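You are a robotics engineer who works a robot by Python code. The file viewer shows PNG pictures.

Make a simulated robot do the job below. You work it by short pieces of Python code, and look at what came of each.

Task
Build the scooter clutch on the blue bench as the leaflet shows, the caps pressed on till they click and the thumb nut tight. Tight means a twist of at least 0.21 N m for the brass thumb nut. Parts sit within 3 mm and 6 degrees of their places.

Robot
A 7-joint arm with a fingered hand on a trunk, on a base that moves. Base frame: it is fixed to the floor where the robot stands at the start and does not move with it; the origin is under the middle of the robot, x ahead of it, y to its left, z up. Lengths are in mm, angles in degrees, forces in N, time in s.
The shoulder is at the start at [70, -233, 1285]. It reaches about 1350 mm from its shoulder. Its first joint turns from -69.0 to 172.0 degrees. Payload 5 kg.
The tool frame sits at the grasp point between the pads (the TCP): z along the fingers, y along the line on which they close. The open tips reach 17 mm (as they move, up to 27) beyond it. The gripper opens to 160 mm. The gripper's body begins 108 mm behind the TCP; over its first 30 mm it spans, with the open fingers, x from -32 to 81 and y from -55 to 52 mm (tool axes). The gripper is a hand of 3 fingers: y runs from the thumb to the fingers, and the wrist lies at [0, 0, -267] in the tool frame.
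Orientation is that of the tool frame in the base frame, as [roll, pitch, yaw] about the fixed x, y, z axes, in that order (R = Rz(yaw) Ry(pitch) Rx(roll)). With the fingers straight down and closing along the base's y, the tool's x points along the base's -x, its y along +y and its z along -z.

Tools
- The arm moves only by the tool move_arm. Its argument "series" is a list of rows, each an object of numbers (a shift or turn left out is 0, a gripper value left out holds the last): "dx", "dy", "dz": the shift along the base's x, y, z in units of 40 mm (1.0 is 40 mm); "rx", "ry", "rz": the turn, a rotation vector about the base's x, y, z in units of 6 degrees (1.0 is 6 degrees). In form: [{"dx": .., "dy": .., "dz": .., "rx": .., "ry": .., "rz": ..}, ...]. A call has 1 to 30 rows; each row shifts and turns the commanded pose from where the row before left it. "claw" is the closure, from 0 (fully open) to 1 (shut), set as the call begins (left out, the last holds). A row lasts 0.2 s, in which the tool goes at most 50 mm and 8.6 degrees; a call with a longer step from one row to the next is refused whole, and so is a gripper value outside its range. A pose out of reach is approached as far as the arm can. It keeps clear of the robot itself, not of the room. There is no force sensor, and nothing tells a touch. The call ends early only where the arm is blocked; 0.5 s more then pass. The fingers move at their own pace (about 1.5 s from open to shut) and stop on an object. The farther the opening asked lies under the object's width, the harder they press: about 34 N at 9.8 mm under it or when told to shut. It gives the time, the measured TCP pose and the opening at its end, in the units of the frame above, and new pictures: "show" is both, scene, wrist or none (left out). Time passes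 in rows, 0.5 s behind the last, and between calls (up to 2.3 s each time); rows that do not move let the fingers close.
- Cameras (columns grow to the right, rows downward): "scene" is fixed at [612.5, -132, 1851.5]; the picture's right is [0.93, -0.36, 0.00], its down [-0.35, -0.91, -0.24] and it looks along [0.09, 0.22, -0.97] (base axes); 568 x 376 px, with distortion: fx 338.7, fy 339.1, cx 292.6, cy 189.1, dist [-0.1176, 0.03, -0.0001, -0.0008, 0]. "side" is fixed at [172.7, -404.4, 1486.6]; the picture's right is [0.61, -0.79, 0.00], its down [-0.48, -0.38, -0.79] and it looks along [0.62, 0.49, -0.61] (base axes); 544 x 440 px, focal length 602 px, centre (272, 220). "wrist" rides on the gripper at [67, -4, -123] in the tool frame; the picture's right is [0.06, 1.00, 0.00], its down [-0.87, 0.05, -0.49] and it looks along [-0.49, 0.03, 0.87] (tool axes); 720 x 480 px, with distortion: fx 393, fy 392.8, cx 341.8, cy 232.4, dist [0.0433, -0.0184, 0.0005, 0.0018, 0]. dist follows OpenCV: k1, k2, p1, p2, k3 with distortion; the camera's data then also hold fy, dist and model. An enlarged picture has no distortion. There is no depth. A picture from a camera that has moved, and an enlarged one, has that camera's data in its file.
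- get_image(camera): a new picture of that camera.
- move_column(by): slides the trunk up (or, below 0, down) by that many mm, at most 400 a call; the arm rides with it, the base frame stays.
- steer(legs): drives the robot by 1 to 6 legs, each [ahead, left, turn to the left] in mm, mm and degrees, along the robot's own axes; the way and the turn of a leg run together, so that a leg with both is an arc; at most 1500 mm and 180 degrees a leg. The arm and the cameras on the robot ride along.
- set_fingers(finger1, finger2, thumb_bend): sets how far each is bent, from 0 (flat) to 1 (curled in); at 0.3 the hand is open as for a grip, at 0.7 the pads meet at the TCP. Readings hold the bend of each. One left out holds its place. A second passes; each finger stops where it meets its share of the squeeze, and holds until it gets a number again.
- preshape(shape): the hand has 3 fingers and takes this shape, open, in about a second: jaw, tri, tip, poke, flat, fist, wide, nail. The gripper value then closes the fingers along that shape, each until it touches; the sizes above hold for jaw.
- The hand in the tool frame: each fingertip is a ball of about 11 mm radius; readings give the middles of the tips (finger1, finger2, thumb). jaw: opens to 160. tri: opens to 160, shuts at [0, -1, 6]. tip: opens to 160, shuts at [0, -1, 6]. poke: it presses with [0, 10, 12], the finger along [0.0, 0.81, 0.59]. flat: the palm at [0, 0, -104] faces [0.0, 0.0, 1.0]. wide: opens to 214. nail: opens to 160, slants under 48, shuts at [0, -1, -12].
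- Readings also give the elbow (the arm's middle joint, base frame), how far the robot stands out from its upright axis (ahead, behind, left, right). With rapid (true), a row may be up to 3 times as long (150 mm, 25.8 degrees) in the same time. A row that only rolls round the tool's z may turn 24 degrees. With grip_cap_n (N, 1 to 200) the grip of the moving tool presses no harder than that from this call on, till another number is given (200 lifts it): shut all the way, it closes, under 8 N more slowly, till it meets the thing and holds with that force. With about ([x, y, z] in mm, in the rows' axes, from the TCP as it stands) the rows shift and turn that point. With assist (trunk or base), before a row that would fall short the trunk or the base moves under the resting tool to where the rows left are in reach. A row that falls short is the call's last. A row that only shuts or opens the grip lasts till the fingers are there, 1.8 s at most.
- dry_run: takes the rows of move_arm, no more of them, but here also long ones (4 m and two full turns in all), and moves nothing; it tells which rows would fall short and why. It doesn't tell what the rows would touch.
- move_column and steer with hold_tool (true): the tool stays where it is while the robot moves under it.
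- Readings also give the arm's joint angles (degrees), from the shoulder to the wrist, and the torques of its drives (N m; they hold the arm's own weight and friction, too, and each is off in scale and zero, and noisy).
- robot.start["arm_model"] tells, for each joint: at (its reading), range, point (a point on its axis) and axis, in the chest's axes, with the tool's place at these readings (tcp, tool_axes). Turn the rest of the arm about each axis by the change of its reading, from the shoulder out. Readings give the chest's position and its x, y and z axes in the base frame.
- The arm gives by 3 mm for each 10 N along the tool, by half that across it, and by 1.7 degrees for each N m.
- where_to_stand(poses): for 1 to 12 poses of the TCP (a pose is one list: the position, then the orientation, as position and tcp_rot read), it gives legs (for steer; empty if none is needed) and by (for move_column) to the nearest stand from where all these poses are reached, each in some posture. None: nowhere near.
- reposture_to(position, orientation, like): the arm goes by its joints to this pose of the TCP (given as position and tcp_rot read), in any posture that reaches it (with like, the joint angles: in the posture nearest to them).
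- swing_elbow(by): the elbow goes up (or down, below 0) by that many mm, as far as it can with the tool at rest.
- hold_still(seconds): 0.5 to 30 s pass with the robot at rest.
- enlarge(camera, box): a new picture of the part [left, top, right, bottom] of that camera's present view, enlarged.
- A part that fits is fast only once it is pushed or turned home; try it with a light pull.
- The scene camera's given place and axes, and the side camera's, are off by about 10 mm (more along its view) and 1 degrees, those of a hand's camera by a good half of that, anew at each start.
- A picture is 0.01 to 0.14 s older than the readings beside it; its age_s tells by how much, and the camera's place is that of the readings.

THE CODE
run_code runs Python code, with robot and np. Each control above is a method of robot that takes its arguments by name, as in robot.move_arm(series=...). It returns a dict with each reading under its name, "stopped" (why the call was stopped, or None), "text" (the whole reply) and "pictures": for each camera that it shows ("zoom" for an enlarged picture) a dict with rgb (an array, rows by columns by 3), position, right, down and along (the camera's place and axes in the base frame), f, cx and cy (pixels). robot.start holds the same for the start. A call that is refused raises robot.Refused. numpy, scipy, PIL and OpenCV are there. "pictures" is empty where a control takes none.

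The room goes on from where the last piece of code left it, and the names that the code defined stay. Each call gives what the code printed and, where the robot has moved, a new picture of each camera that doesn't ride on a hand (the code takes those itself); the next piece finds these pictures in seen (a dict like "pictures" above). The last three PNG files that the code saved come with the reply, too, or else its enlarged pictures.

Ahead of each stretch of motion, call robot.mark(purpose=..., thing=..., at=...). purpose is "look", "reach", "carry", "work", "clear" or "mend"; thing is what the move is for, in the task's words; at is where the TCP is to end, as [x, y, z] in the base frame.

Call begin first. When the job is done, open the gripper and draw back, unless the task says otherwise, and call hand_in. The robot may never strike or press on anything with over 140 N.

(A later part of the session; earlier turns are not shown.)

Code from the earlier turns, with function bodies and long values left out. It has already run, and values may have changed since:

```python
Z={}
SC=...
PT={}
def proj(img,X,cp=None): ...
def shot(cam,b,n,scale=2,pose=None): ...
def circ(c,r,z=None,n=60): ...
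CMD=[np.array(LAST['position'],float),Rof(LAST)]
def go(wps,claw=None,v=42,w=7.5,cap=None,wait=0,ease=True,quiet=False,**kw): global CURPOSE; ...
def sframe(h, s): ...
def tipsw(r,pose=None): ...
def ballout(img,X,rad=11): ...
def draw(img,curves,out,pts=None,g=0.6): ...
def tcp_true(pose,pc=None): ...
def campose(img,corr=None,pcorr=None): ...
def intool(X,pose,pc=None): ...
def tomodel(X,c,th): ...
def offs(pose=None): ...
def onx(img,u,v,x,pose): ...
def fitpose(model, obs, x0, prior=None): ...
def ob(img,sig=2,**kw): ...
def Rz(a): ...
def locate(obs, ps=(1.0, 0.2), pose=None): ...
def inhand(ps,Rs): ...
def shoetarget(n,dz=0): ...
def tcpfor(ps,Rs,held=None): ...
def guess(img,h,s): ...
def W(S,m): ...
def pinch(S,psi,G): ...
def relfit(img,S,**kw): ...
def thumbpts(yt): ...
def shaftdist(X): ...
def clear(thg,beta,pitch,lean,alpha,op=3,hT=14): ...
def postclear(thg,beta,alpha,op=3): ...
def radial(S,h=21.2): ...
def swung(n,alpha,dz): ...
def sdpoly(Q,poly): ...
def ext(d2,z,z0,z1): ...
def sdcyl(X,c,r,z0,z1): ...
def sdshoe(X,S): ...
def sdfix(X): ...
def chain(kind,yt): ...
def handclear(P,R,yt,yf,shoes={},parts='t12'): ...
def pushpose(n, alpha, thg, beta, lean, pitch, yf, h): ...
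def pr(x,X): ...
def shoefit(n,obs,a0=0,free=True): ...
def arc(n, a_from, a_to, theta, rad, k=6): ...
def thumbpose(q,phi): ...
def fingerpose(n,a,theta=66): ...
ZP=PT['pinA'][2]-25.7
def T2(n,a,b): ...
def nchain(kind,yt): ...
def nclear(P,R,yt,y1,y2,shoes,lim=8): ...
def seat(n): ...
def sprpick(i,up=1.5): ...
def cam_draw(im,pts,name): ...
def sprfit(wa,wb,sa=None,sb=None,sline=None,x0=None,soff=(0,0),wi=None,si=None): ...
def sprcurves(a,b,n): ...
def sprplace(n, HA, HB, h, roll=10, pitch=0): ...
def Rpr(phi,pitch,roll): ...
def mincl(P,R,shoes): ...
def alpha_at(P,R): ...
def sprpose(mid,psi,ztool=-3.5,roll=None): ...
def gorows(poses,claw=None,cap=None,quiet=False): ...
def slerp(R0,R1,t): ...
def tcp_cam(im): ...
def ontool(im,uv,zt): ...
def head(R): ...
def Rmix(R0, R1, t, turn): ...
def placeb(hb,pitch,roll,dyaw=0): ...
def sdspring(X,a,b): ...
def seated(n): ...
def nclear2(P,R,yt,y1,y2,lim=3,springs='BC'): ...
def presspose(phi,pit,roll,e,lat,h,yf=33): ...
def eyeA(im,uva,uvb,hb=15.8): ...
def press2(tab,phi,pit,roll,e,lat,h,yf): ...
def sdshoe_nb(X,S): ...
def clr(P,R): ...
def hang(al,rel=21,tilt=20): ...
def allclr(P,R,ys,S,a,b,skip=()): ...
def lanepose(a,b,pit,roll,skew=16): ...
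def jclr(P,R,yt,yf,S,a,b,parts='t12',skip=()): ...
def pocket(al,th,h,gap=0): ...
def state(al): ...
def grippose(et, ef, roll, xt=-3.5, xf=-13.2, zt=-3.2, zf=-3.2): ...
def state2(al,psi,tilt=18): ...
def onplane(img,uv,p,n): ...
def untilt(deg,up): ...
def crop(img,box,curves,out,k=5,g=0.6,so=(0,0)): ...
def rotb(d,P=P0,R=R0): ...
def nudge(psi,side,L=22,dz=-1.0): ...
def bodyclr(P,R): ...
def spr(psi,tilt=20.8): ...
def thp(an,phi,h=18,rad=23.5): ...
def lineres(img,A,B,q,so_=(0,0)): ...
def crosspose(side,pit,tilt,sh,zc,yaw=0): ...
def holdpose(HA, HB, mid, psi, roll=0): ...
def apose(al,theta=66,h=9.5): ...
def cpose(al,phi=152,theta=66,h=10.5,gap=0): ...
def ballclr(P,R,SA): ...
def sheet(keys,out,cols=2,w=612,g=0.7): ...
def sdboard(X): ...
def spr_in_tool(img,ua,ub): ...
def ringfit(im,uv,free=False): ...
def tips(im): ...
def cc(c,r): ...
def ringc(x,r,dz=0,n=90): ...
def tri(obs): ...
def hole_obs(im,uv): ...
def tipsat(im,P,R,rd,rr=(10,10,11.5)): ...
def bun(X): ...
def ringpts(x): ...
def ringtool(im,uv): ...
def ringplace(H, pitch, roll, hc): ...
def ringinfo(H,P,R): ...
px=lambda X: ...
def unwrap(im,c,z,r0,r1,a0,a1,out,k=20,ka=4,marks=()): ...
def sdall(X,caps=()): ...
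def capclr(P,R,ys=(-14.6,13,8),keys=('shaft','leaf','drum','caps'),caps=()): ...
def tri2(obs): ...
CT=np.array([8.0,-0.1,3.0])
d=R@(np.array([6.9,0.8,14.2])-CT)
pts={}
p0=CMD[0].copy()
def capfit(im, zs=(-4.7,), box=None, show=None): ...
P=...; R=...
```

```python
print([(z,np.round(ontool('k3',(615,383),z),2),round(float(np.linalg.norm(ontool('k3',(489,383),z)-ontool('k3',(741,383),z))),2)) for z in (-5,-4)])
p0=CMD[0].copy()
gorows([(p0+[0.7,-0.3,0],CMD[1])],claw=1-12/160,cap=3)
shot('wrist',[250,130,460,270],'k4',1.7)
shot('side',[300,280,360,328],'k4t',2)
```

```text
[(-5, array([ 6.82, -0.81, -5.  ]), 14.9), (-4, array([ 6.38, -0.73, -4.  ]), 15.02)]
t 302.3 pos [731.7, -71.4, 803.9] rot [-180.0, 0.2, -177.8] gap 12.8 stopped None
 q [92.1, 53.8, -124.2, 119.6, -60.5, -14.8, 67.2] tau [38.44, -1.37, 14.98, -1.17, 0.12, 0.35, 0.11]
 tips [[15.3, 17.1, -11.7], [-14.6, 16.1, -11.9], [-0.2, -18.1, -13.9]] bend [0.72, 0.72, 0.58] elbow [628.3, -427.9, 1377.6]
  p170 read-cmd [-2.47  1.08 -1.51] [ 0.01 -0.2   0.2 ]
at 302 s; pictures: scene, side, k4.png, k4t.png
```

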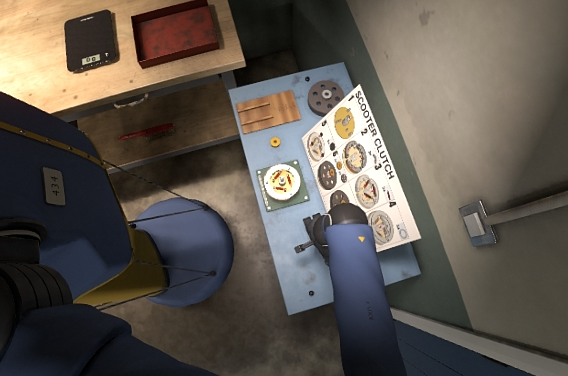

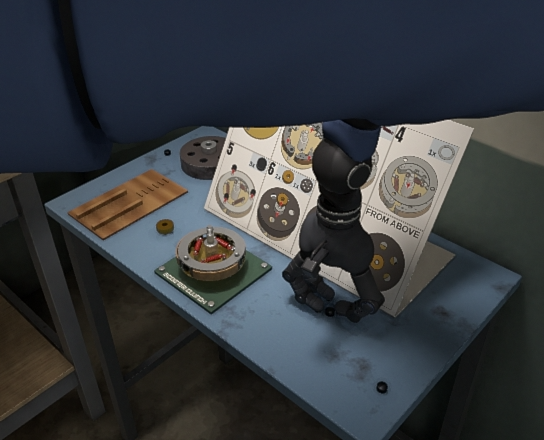

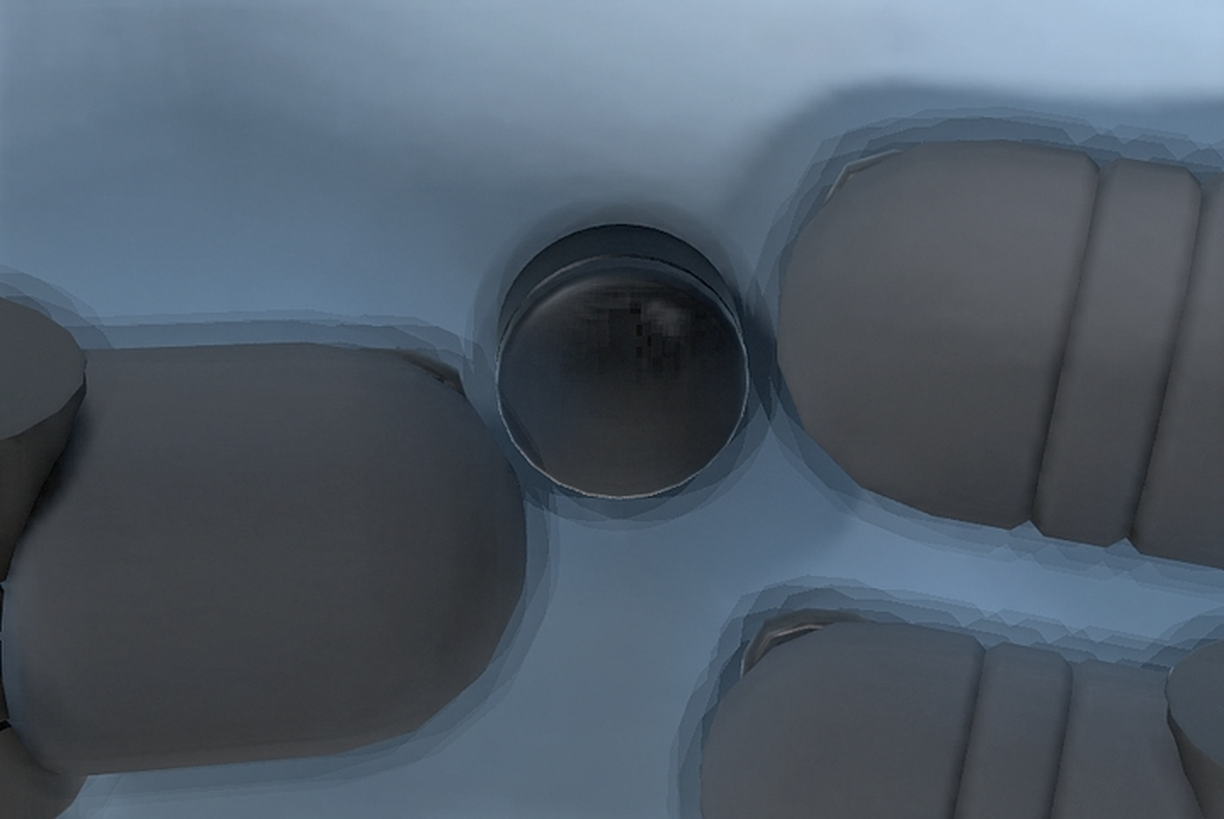

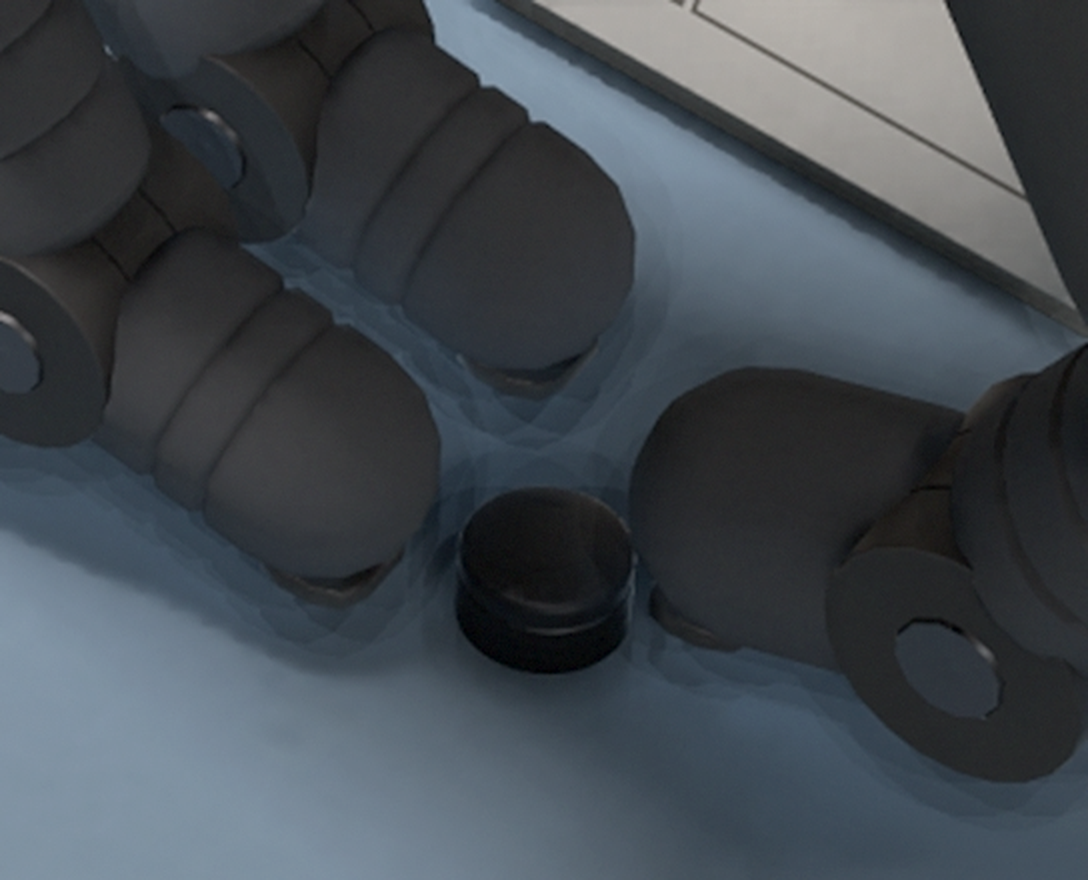

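```python
gorows([tuple(CMD)]*2,claw=1.0,cap=3)
shot('wrist',[250,130,460,270],'k5',1.7)
shot('side',[300,280,360,328],'k5t',2)
```

```text
t 303.1 pos [732.9, -70.7, 804.1] rot [-180.0, 0.2, -177.8] gap 5.0 stopped None
 q [92.1, 53.7, -124.2, 119.5, -60.5, -14.7, 67.2] tau [39.03, -1.32, 14.58, -1.38, 0.06, 0.21, 0.04]
 tips [[14.7, 14.2, -12.3], [-14.7, 9.2, -11.9], [0.1, -15.9, -12.7]] bend [0.73, 0.75, 0.59] elbow [633.4, -423.9, 1376.1]
  p171 read-cmd [-1.27  1.78 -1.31] [ 0.01 -0.2   0.2 ]
at 303 s; pictures: scene, side, k5.png, k5t.png
```

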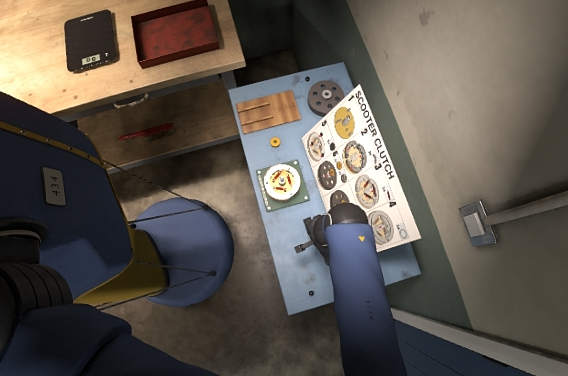

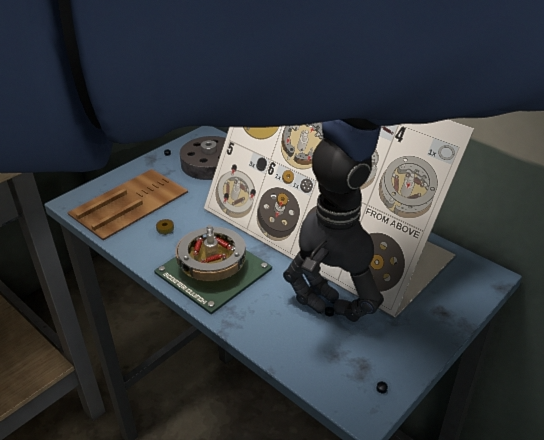

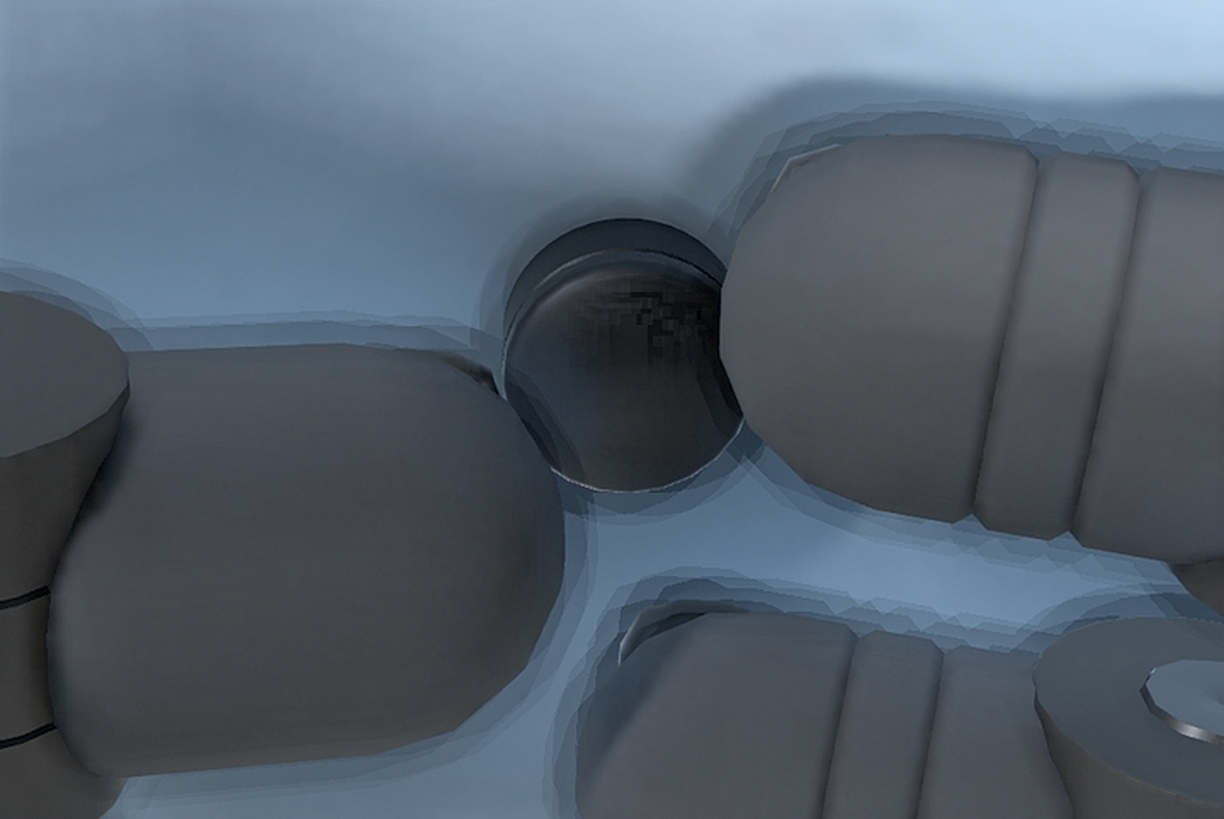

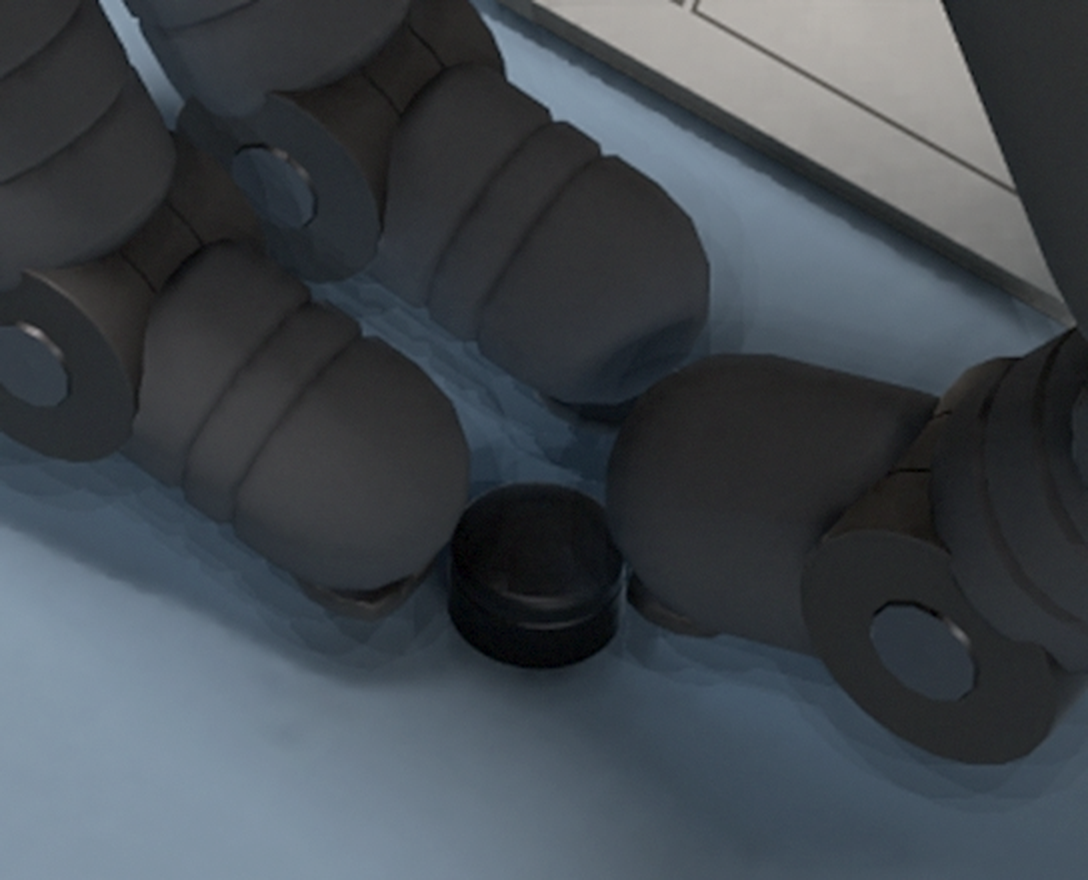

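```python
robot.mark(purpose='carry',thing='cap',at=[729.0,165.5,857.0])
p0=CMD[0].copy()
gorows([(p0+[0,0,3],CMD[1]),(p0+[0,0,8],CMD[1])])
shot('wrist',[250,130,460,270],'k6',1.7)
shot('side',[300,280,360,328],'k6t',2)
```

```text
t 303.8 pos [732.4, -70.5, 811.0] rot [-180.0, 0.2, -177.8] gap 4.8 stopped None
 q [92.7, 54.0, -123.8, 120.0, -61.2, -14.3, 67.5] tau [38.21, -2.29, 14.63, -2.21, 0.07, 0.34, 0.14]
 tips [[14.7, 14.2, -12.3], [-14.7, 9.2, -11.9], [0.5, -15.5, -13.3]] bend [0.73, 0.75, 0.59] elbow [629.9, -426.0, 1382.8]
  p172 read-cmd [-1.77  1.98 -2.41] [ 0.01 -0.2   0.2 ]
at 304 s; pictures: scene, side, k6.png, k6t.png
```

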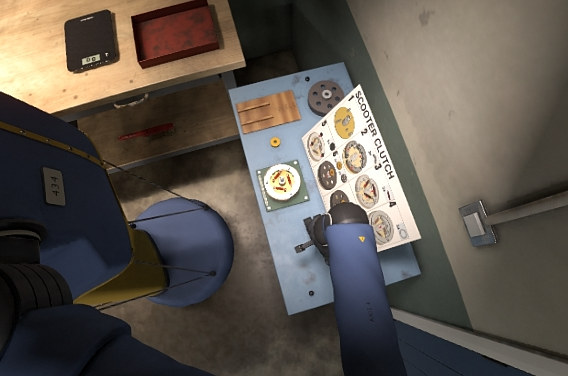

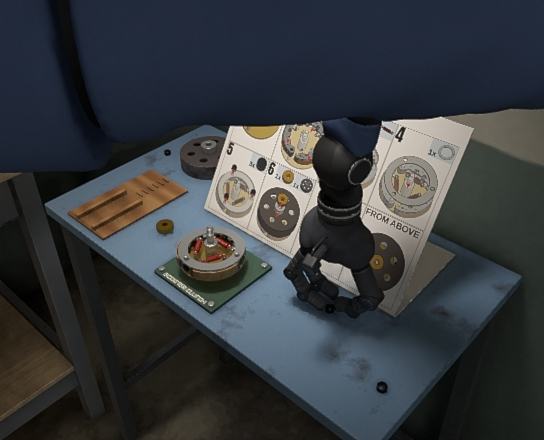

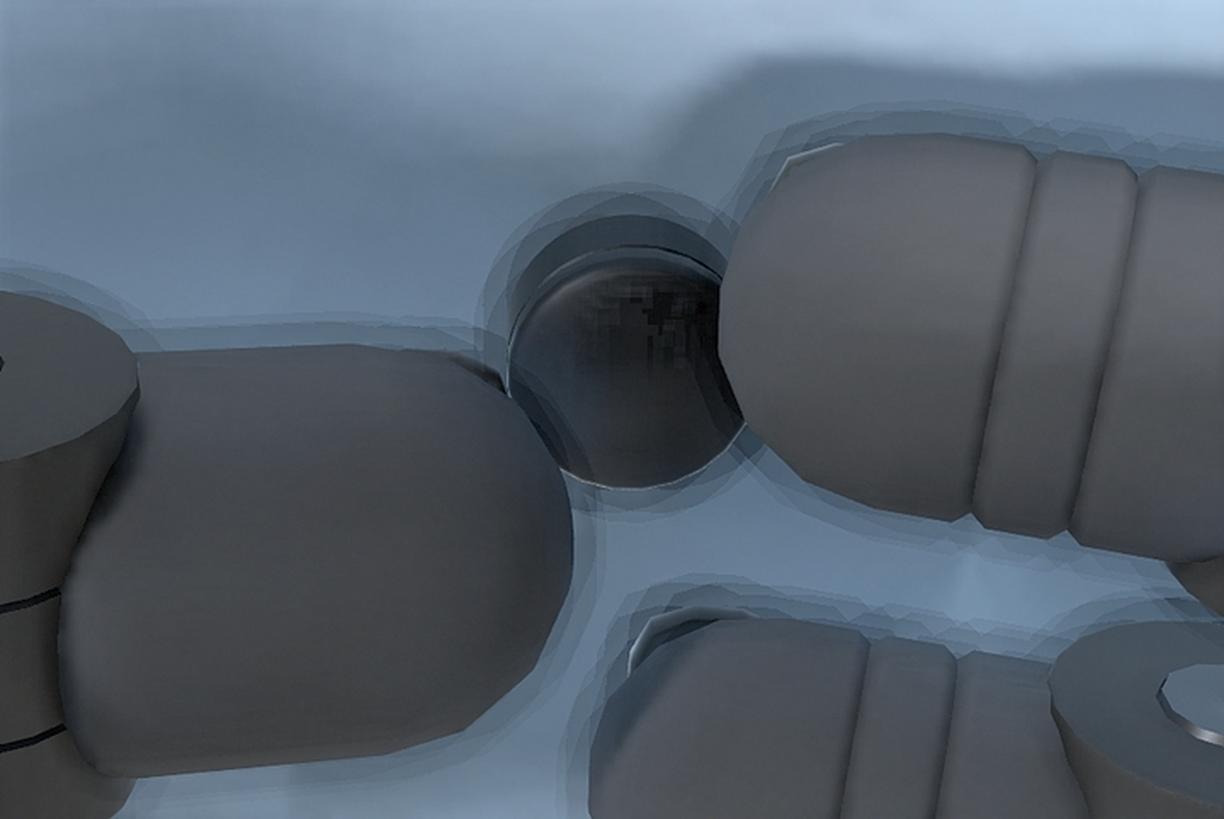

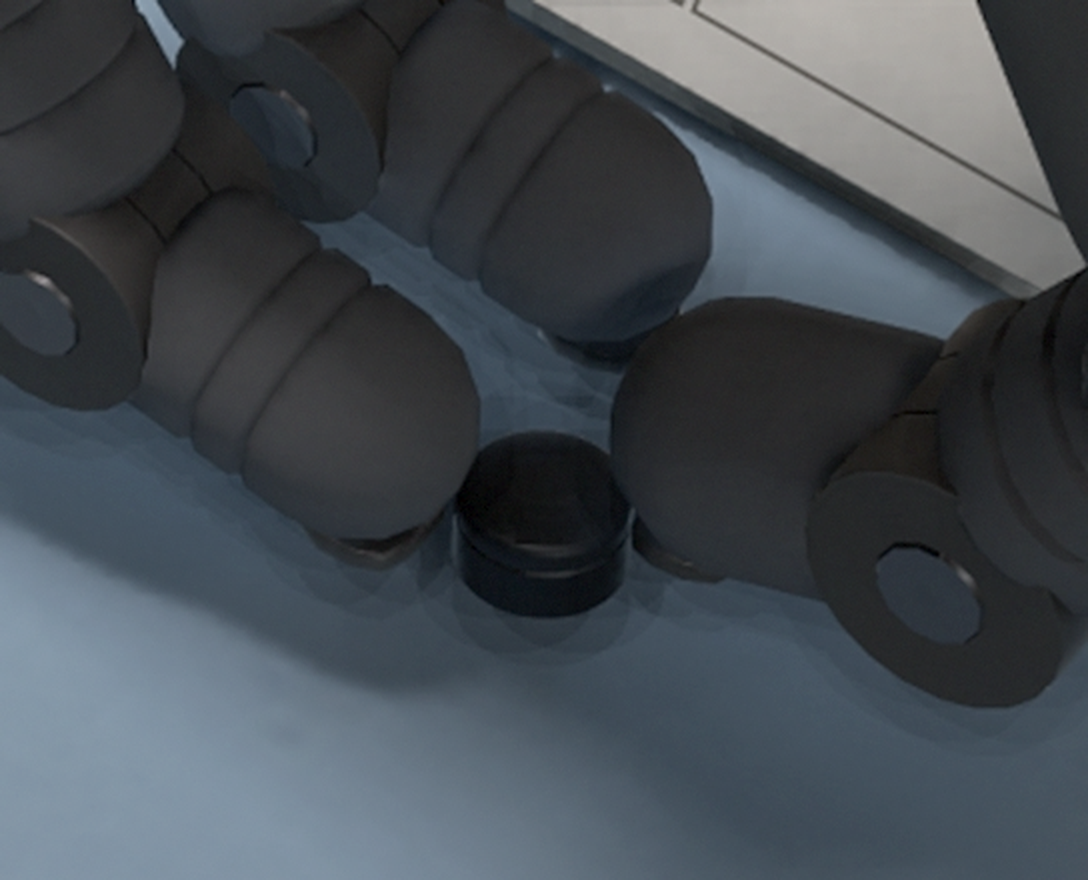

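```python
CTm=ontool('k6',(632,368),-4.3)+[0,0,7.5]; print(CTm)
R=CMD[1]; OFF=np.array([-1.0,0.8,-0.8])
Pp=PT['pinC']+[0,0,6]-R@CTm; print(Pp)
robot.mark(purpose='carry',thing='cap',at=[float(Pp[0]),float(Pp[1]),857.0])
go([((735,-55,845),R),((738,-10,875),R),((739,90,884),R),(Pp-OFF+[3,-12,9],R),(Pp-OFF,R)],v=40)
shot('wrist',[170,40,560,300],'k7',1.7)
shot('wrist',[250,130,460,270],'k7z',1.7)
shot('side',[190,205,250,253],'k7t',2)
```

```text
[7.68 0.16 3.2 ]
[728.7  165.25 868.94]
t 306.1 pos [728.4, 165.6, 868.1] rot [-179.9, 0.2, -177.8] gap 4.8 stopped None
 q [93.6, 29.5, -116.1, 118.7, -67.2, -9.1, 92.3] tau [44.39, -1.32, 15.48, -3.25, 0.07, 0.36, 0.01]
 tips [[14.7, 14.2, -12.3], [-14.7, 9.2, -11.9], [-0.7, -14.7, -12.9]] bend [0.73, 0.75, 0.59] elbow [753.7, -221.4, 1401.7]
  p173 read-cmd [-1.3   1.15 -1.64] [-0.09 -0.2   0.2 ]
at 306 s; pictures: scene, side, k7.png, k7z.png, k7t.png
```

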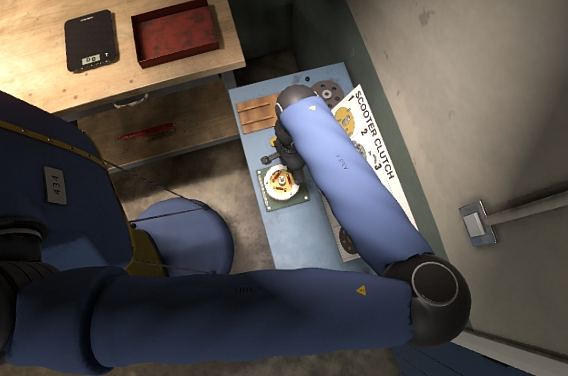

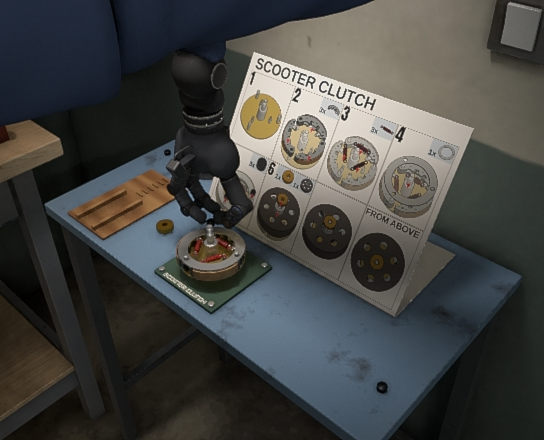

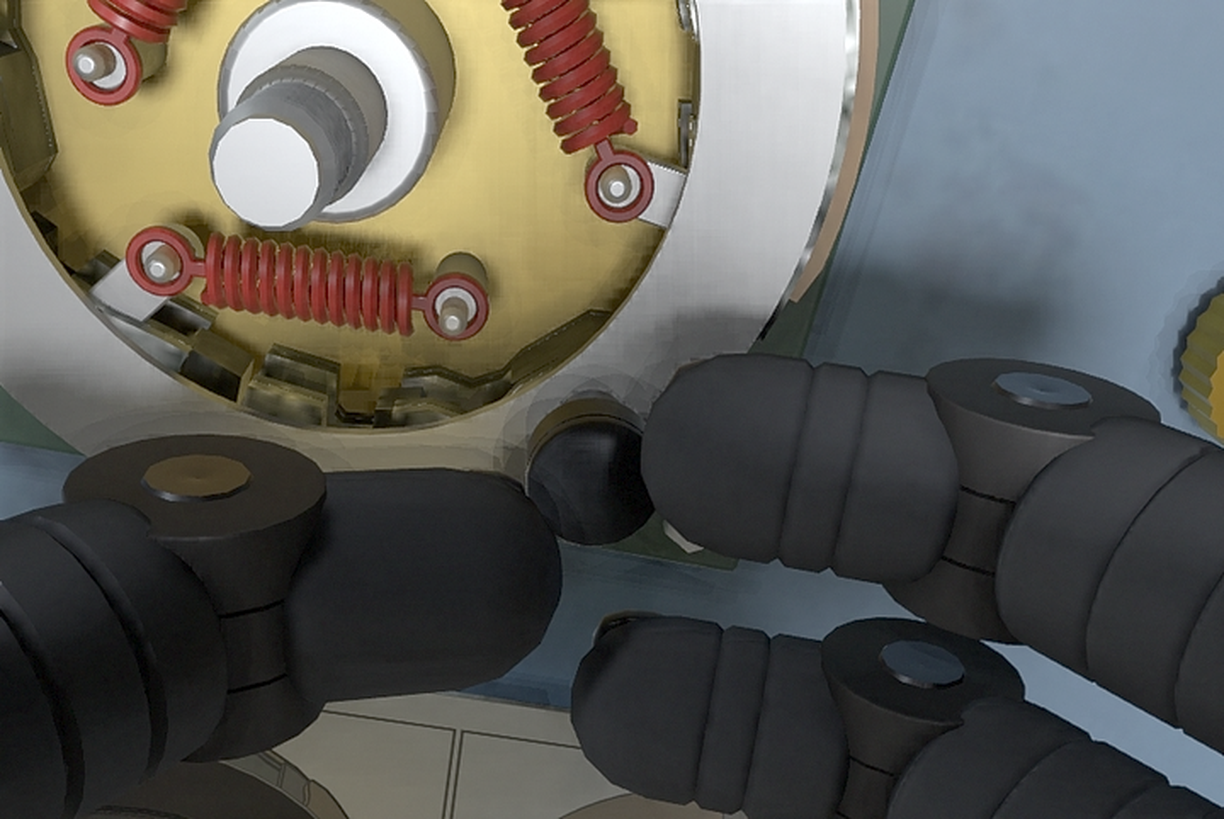

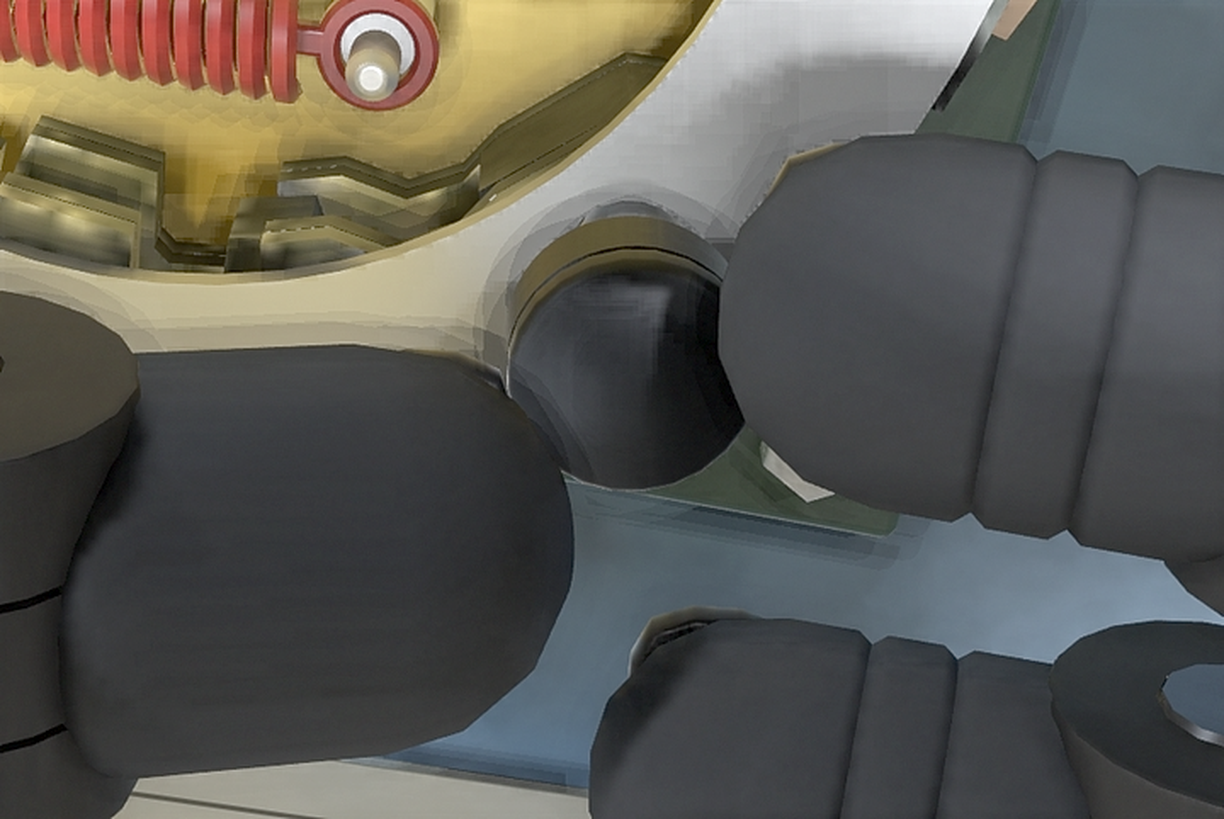

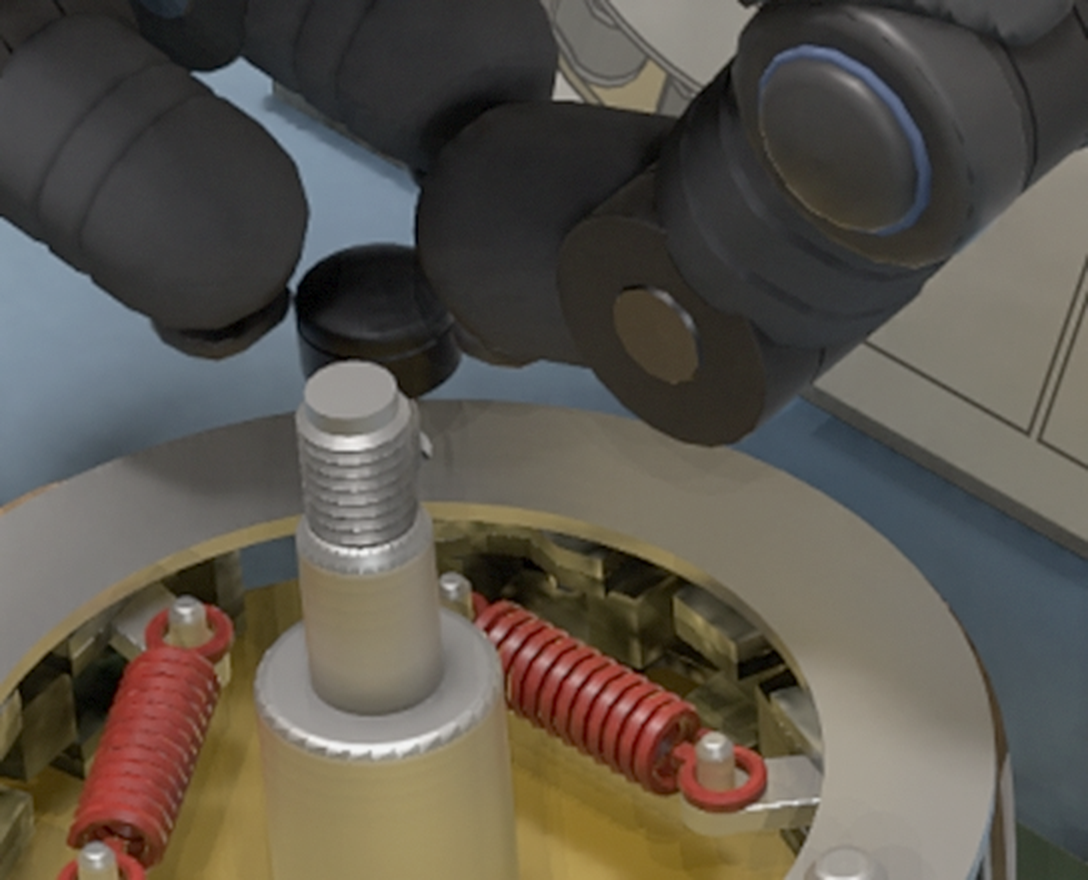

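```python
shot('wrist',[90,0,480,260],'k8',1.7)
print({k:np.round(proj('k8',PT[k])) for k in ('pinA','pinB','pinC','postA','postB','postC','shaft')})
```

```text
{'pinA': array([ 754., -299.]), 'pinB': array([148., 281.]), 'pinC': array([842., 564.]), 'postA': array([736., -16.]), 'postB': array([334., 189.]), 'postC': array([698., 446.]), 'shaft': array([513., 298.])}
at 306 s; pictures: k8.png
```

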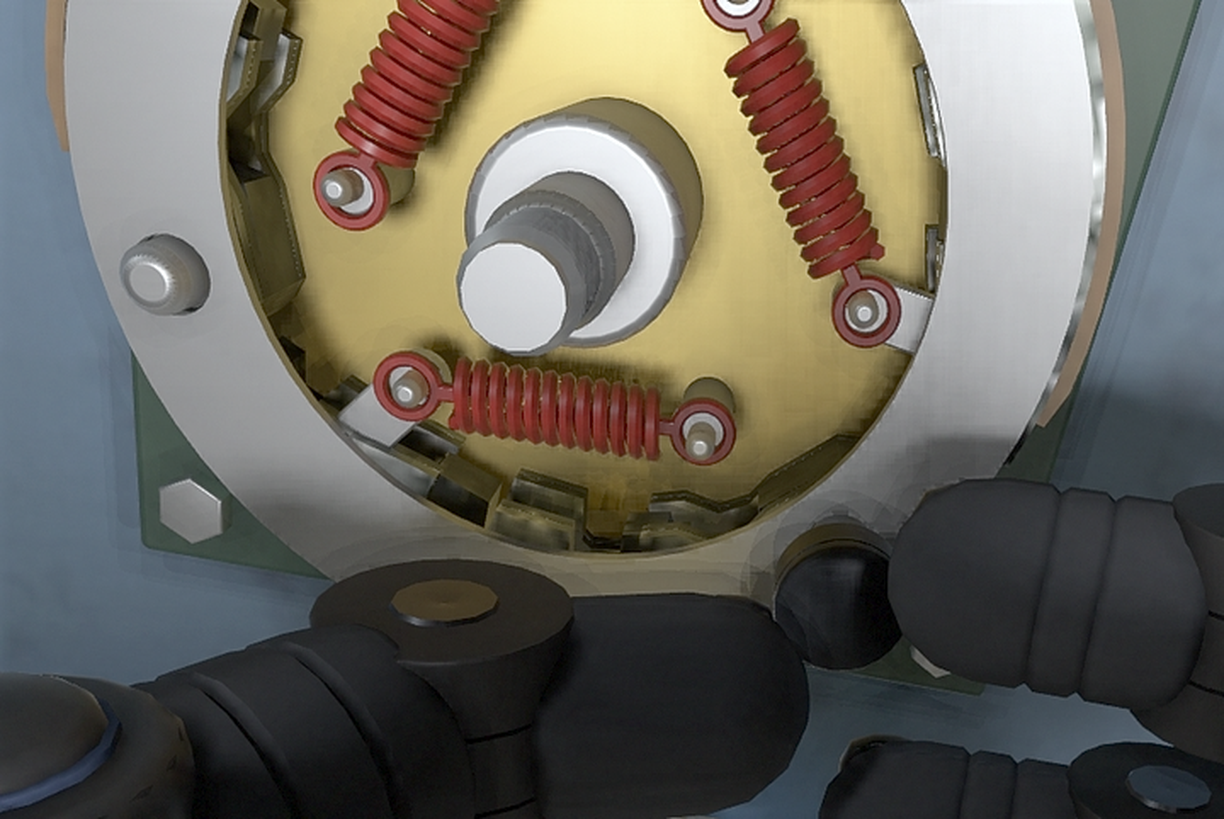

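```python
locate(ob('k8',1.5,pinB=(147,282),shaft=(514,298),postB=(333,189),postC=(699,447))+ob('k8',3,boltSE=(189,511)))
P,R=tcp_cam('k8'); cb=P+R@CTm; print('cap-pin',cb-PT['pinC'])
def capdraw(im,cb,pin,out):
    draw(im,[circ(cb,7.45),circ(cb+[0,0,7.5],7.45),circ(pin,1.9),circ([pin[0],pin[1],ZP+20.2],3.6)],out,g=.5)
capdraw('k7z',cb,PT['pinC'],'v1.png'); capdraw('k7t',cb,PT['pinC'],'v2.png')
```

```text
locate [ 0.13 -0.16 -0.44  0.09  0.05 -0.06] res [-0.06 -0.38 -0.22  0.13  0.3   0.37  0.03 -0.05  0.02 -0.43]
true-cmd (array([-1.18,  0.99, -2.07]), array([ 0.  , -0.15,  0.14]))
cap-pin [-0.05 -0.61  4.31]
at 306 s; pictures: v1.png, v2.png
```

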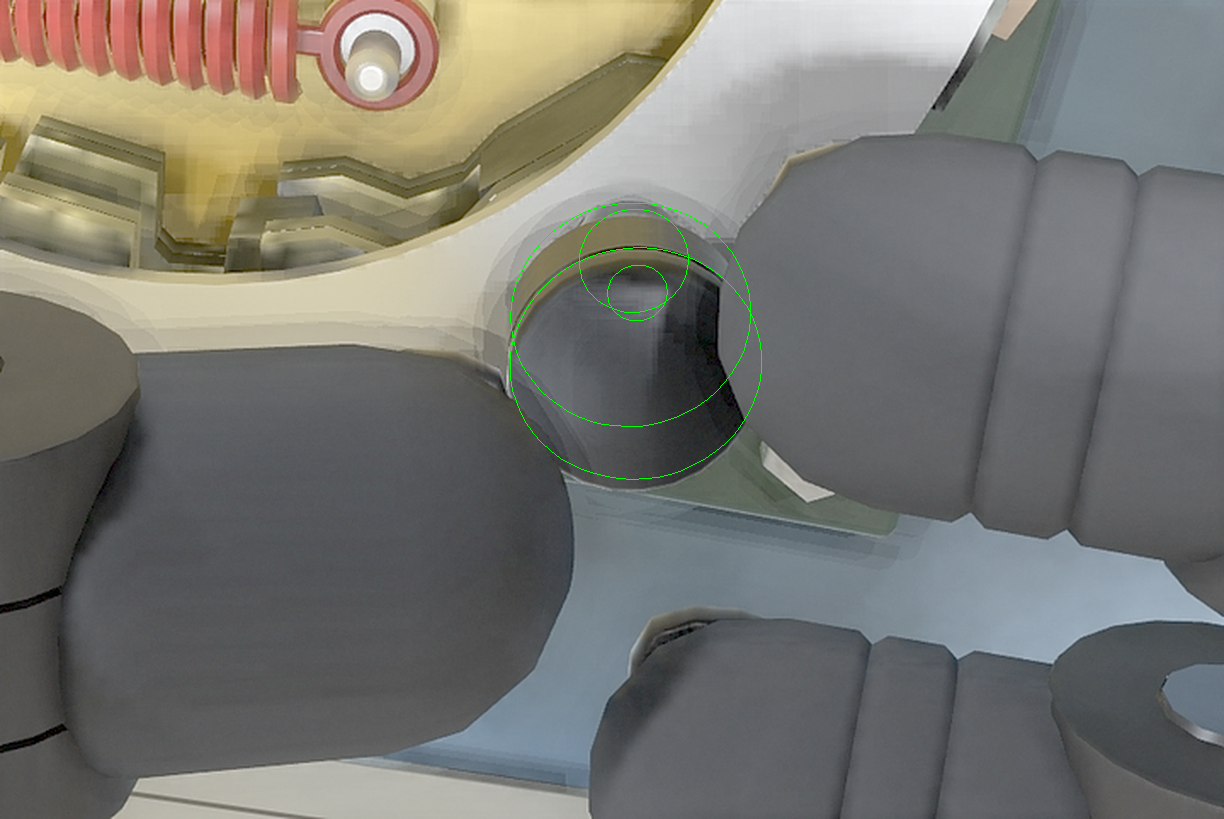

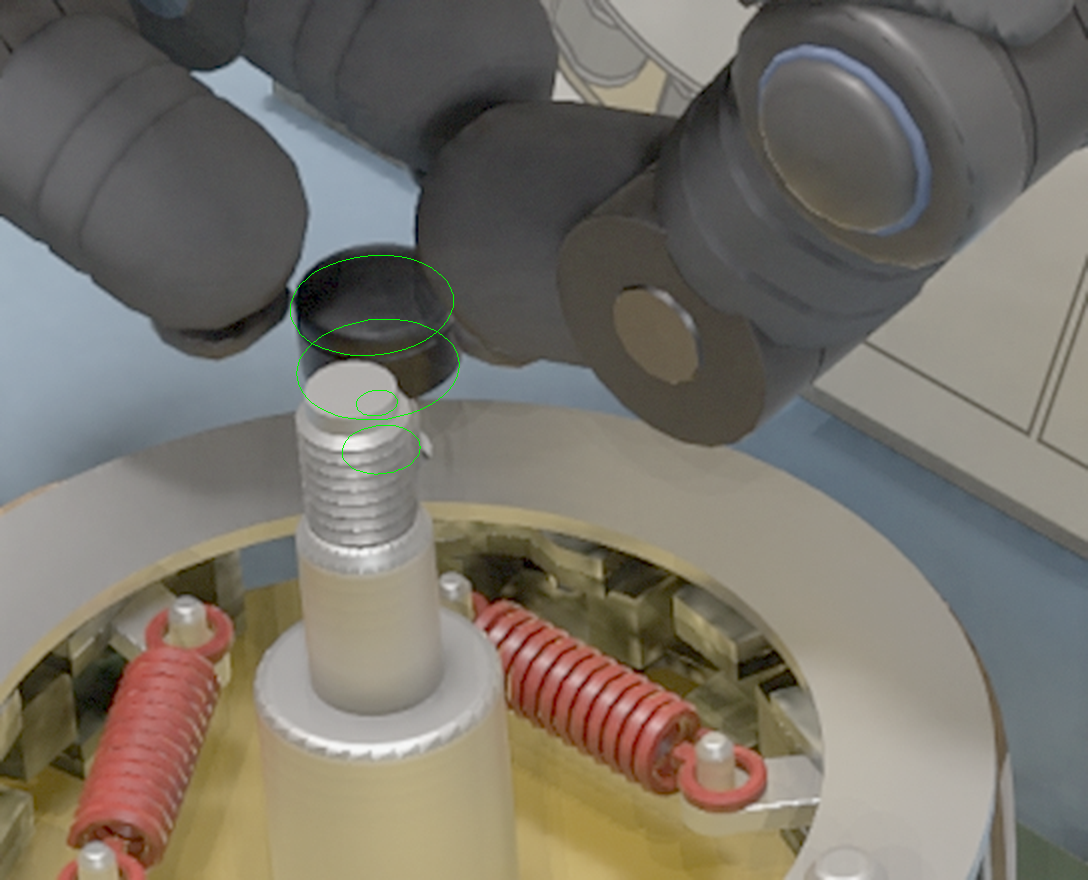

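```python
p0=CMD[0].copy()
gorows([(p0+[-0.4,0.6,-3],CMD[1]),(p0+[-0.4,0.6,-6],CMD[1]),(p0+[-0.4,0.6,-8],CMD[1])])
shot('wrist',[90,0,480,260],'k9',1.7)
shot('wrist',[250,130,460,270],'k9z',1.7)
shot('side',[190,205,250,253],'k9t',2)
```

```text
t 307.0 pos [728.7, 165.1, 858.2] rot [-180.0, 0.1, -177.8] gap 4.8 stopped None
 q [92.9, 29.4, -116.3, 118.2, -66.8, -9.7, 91.8] tau [48.03, -1.49, 15.34, -2.95, 0.17, 0.26, 0.09]
 tips [[14.7, 14.2, -12.3], [-14.7, 9.2, -11.9], [-0.7, -14.7, -12.9]] bend [0.73, 0.75, 0.59] elbow [755.5, -220.2, 1394.9]
  p174 read-cmd [-0.6   0.05 -3.54] [ 0.  -0.1  0.2]
at 307 s; pictures: scene, side, k9.png, k9z.png, k9t.png
```

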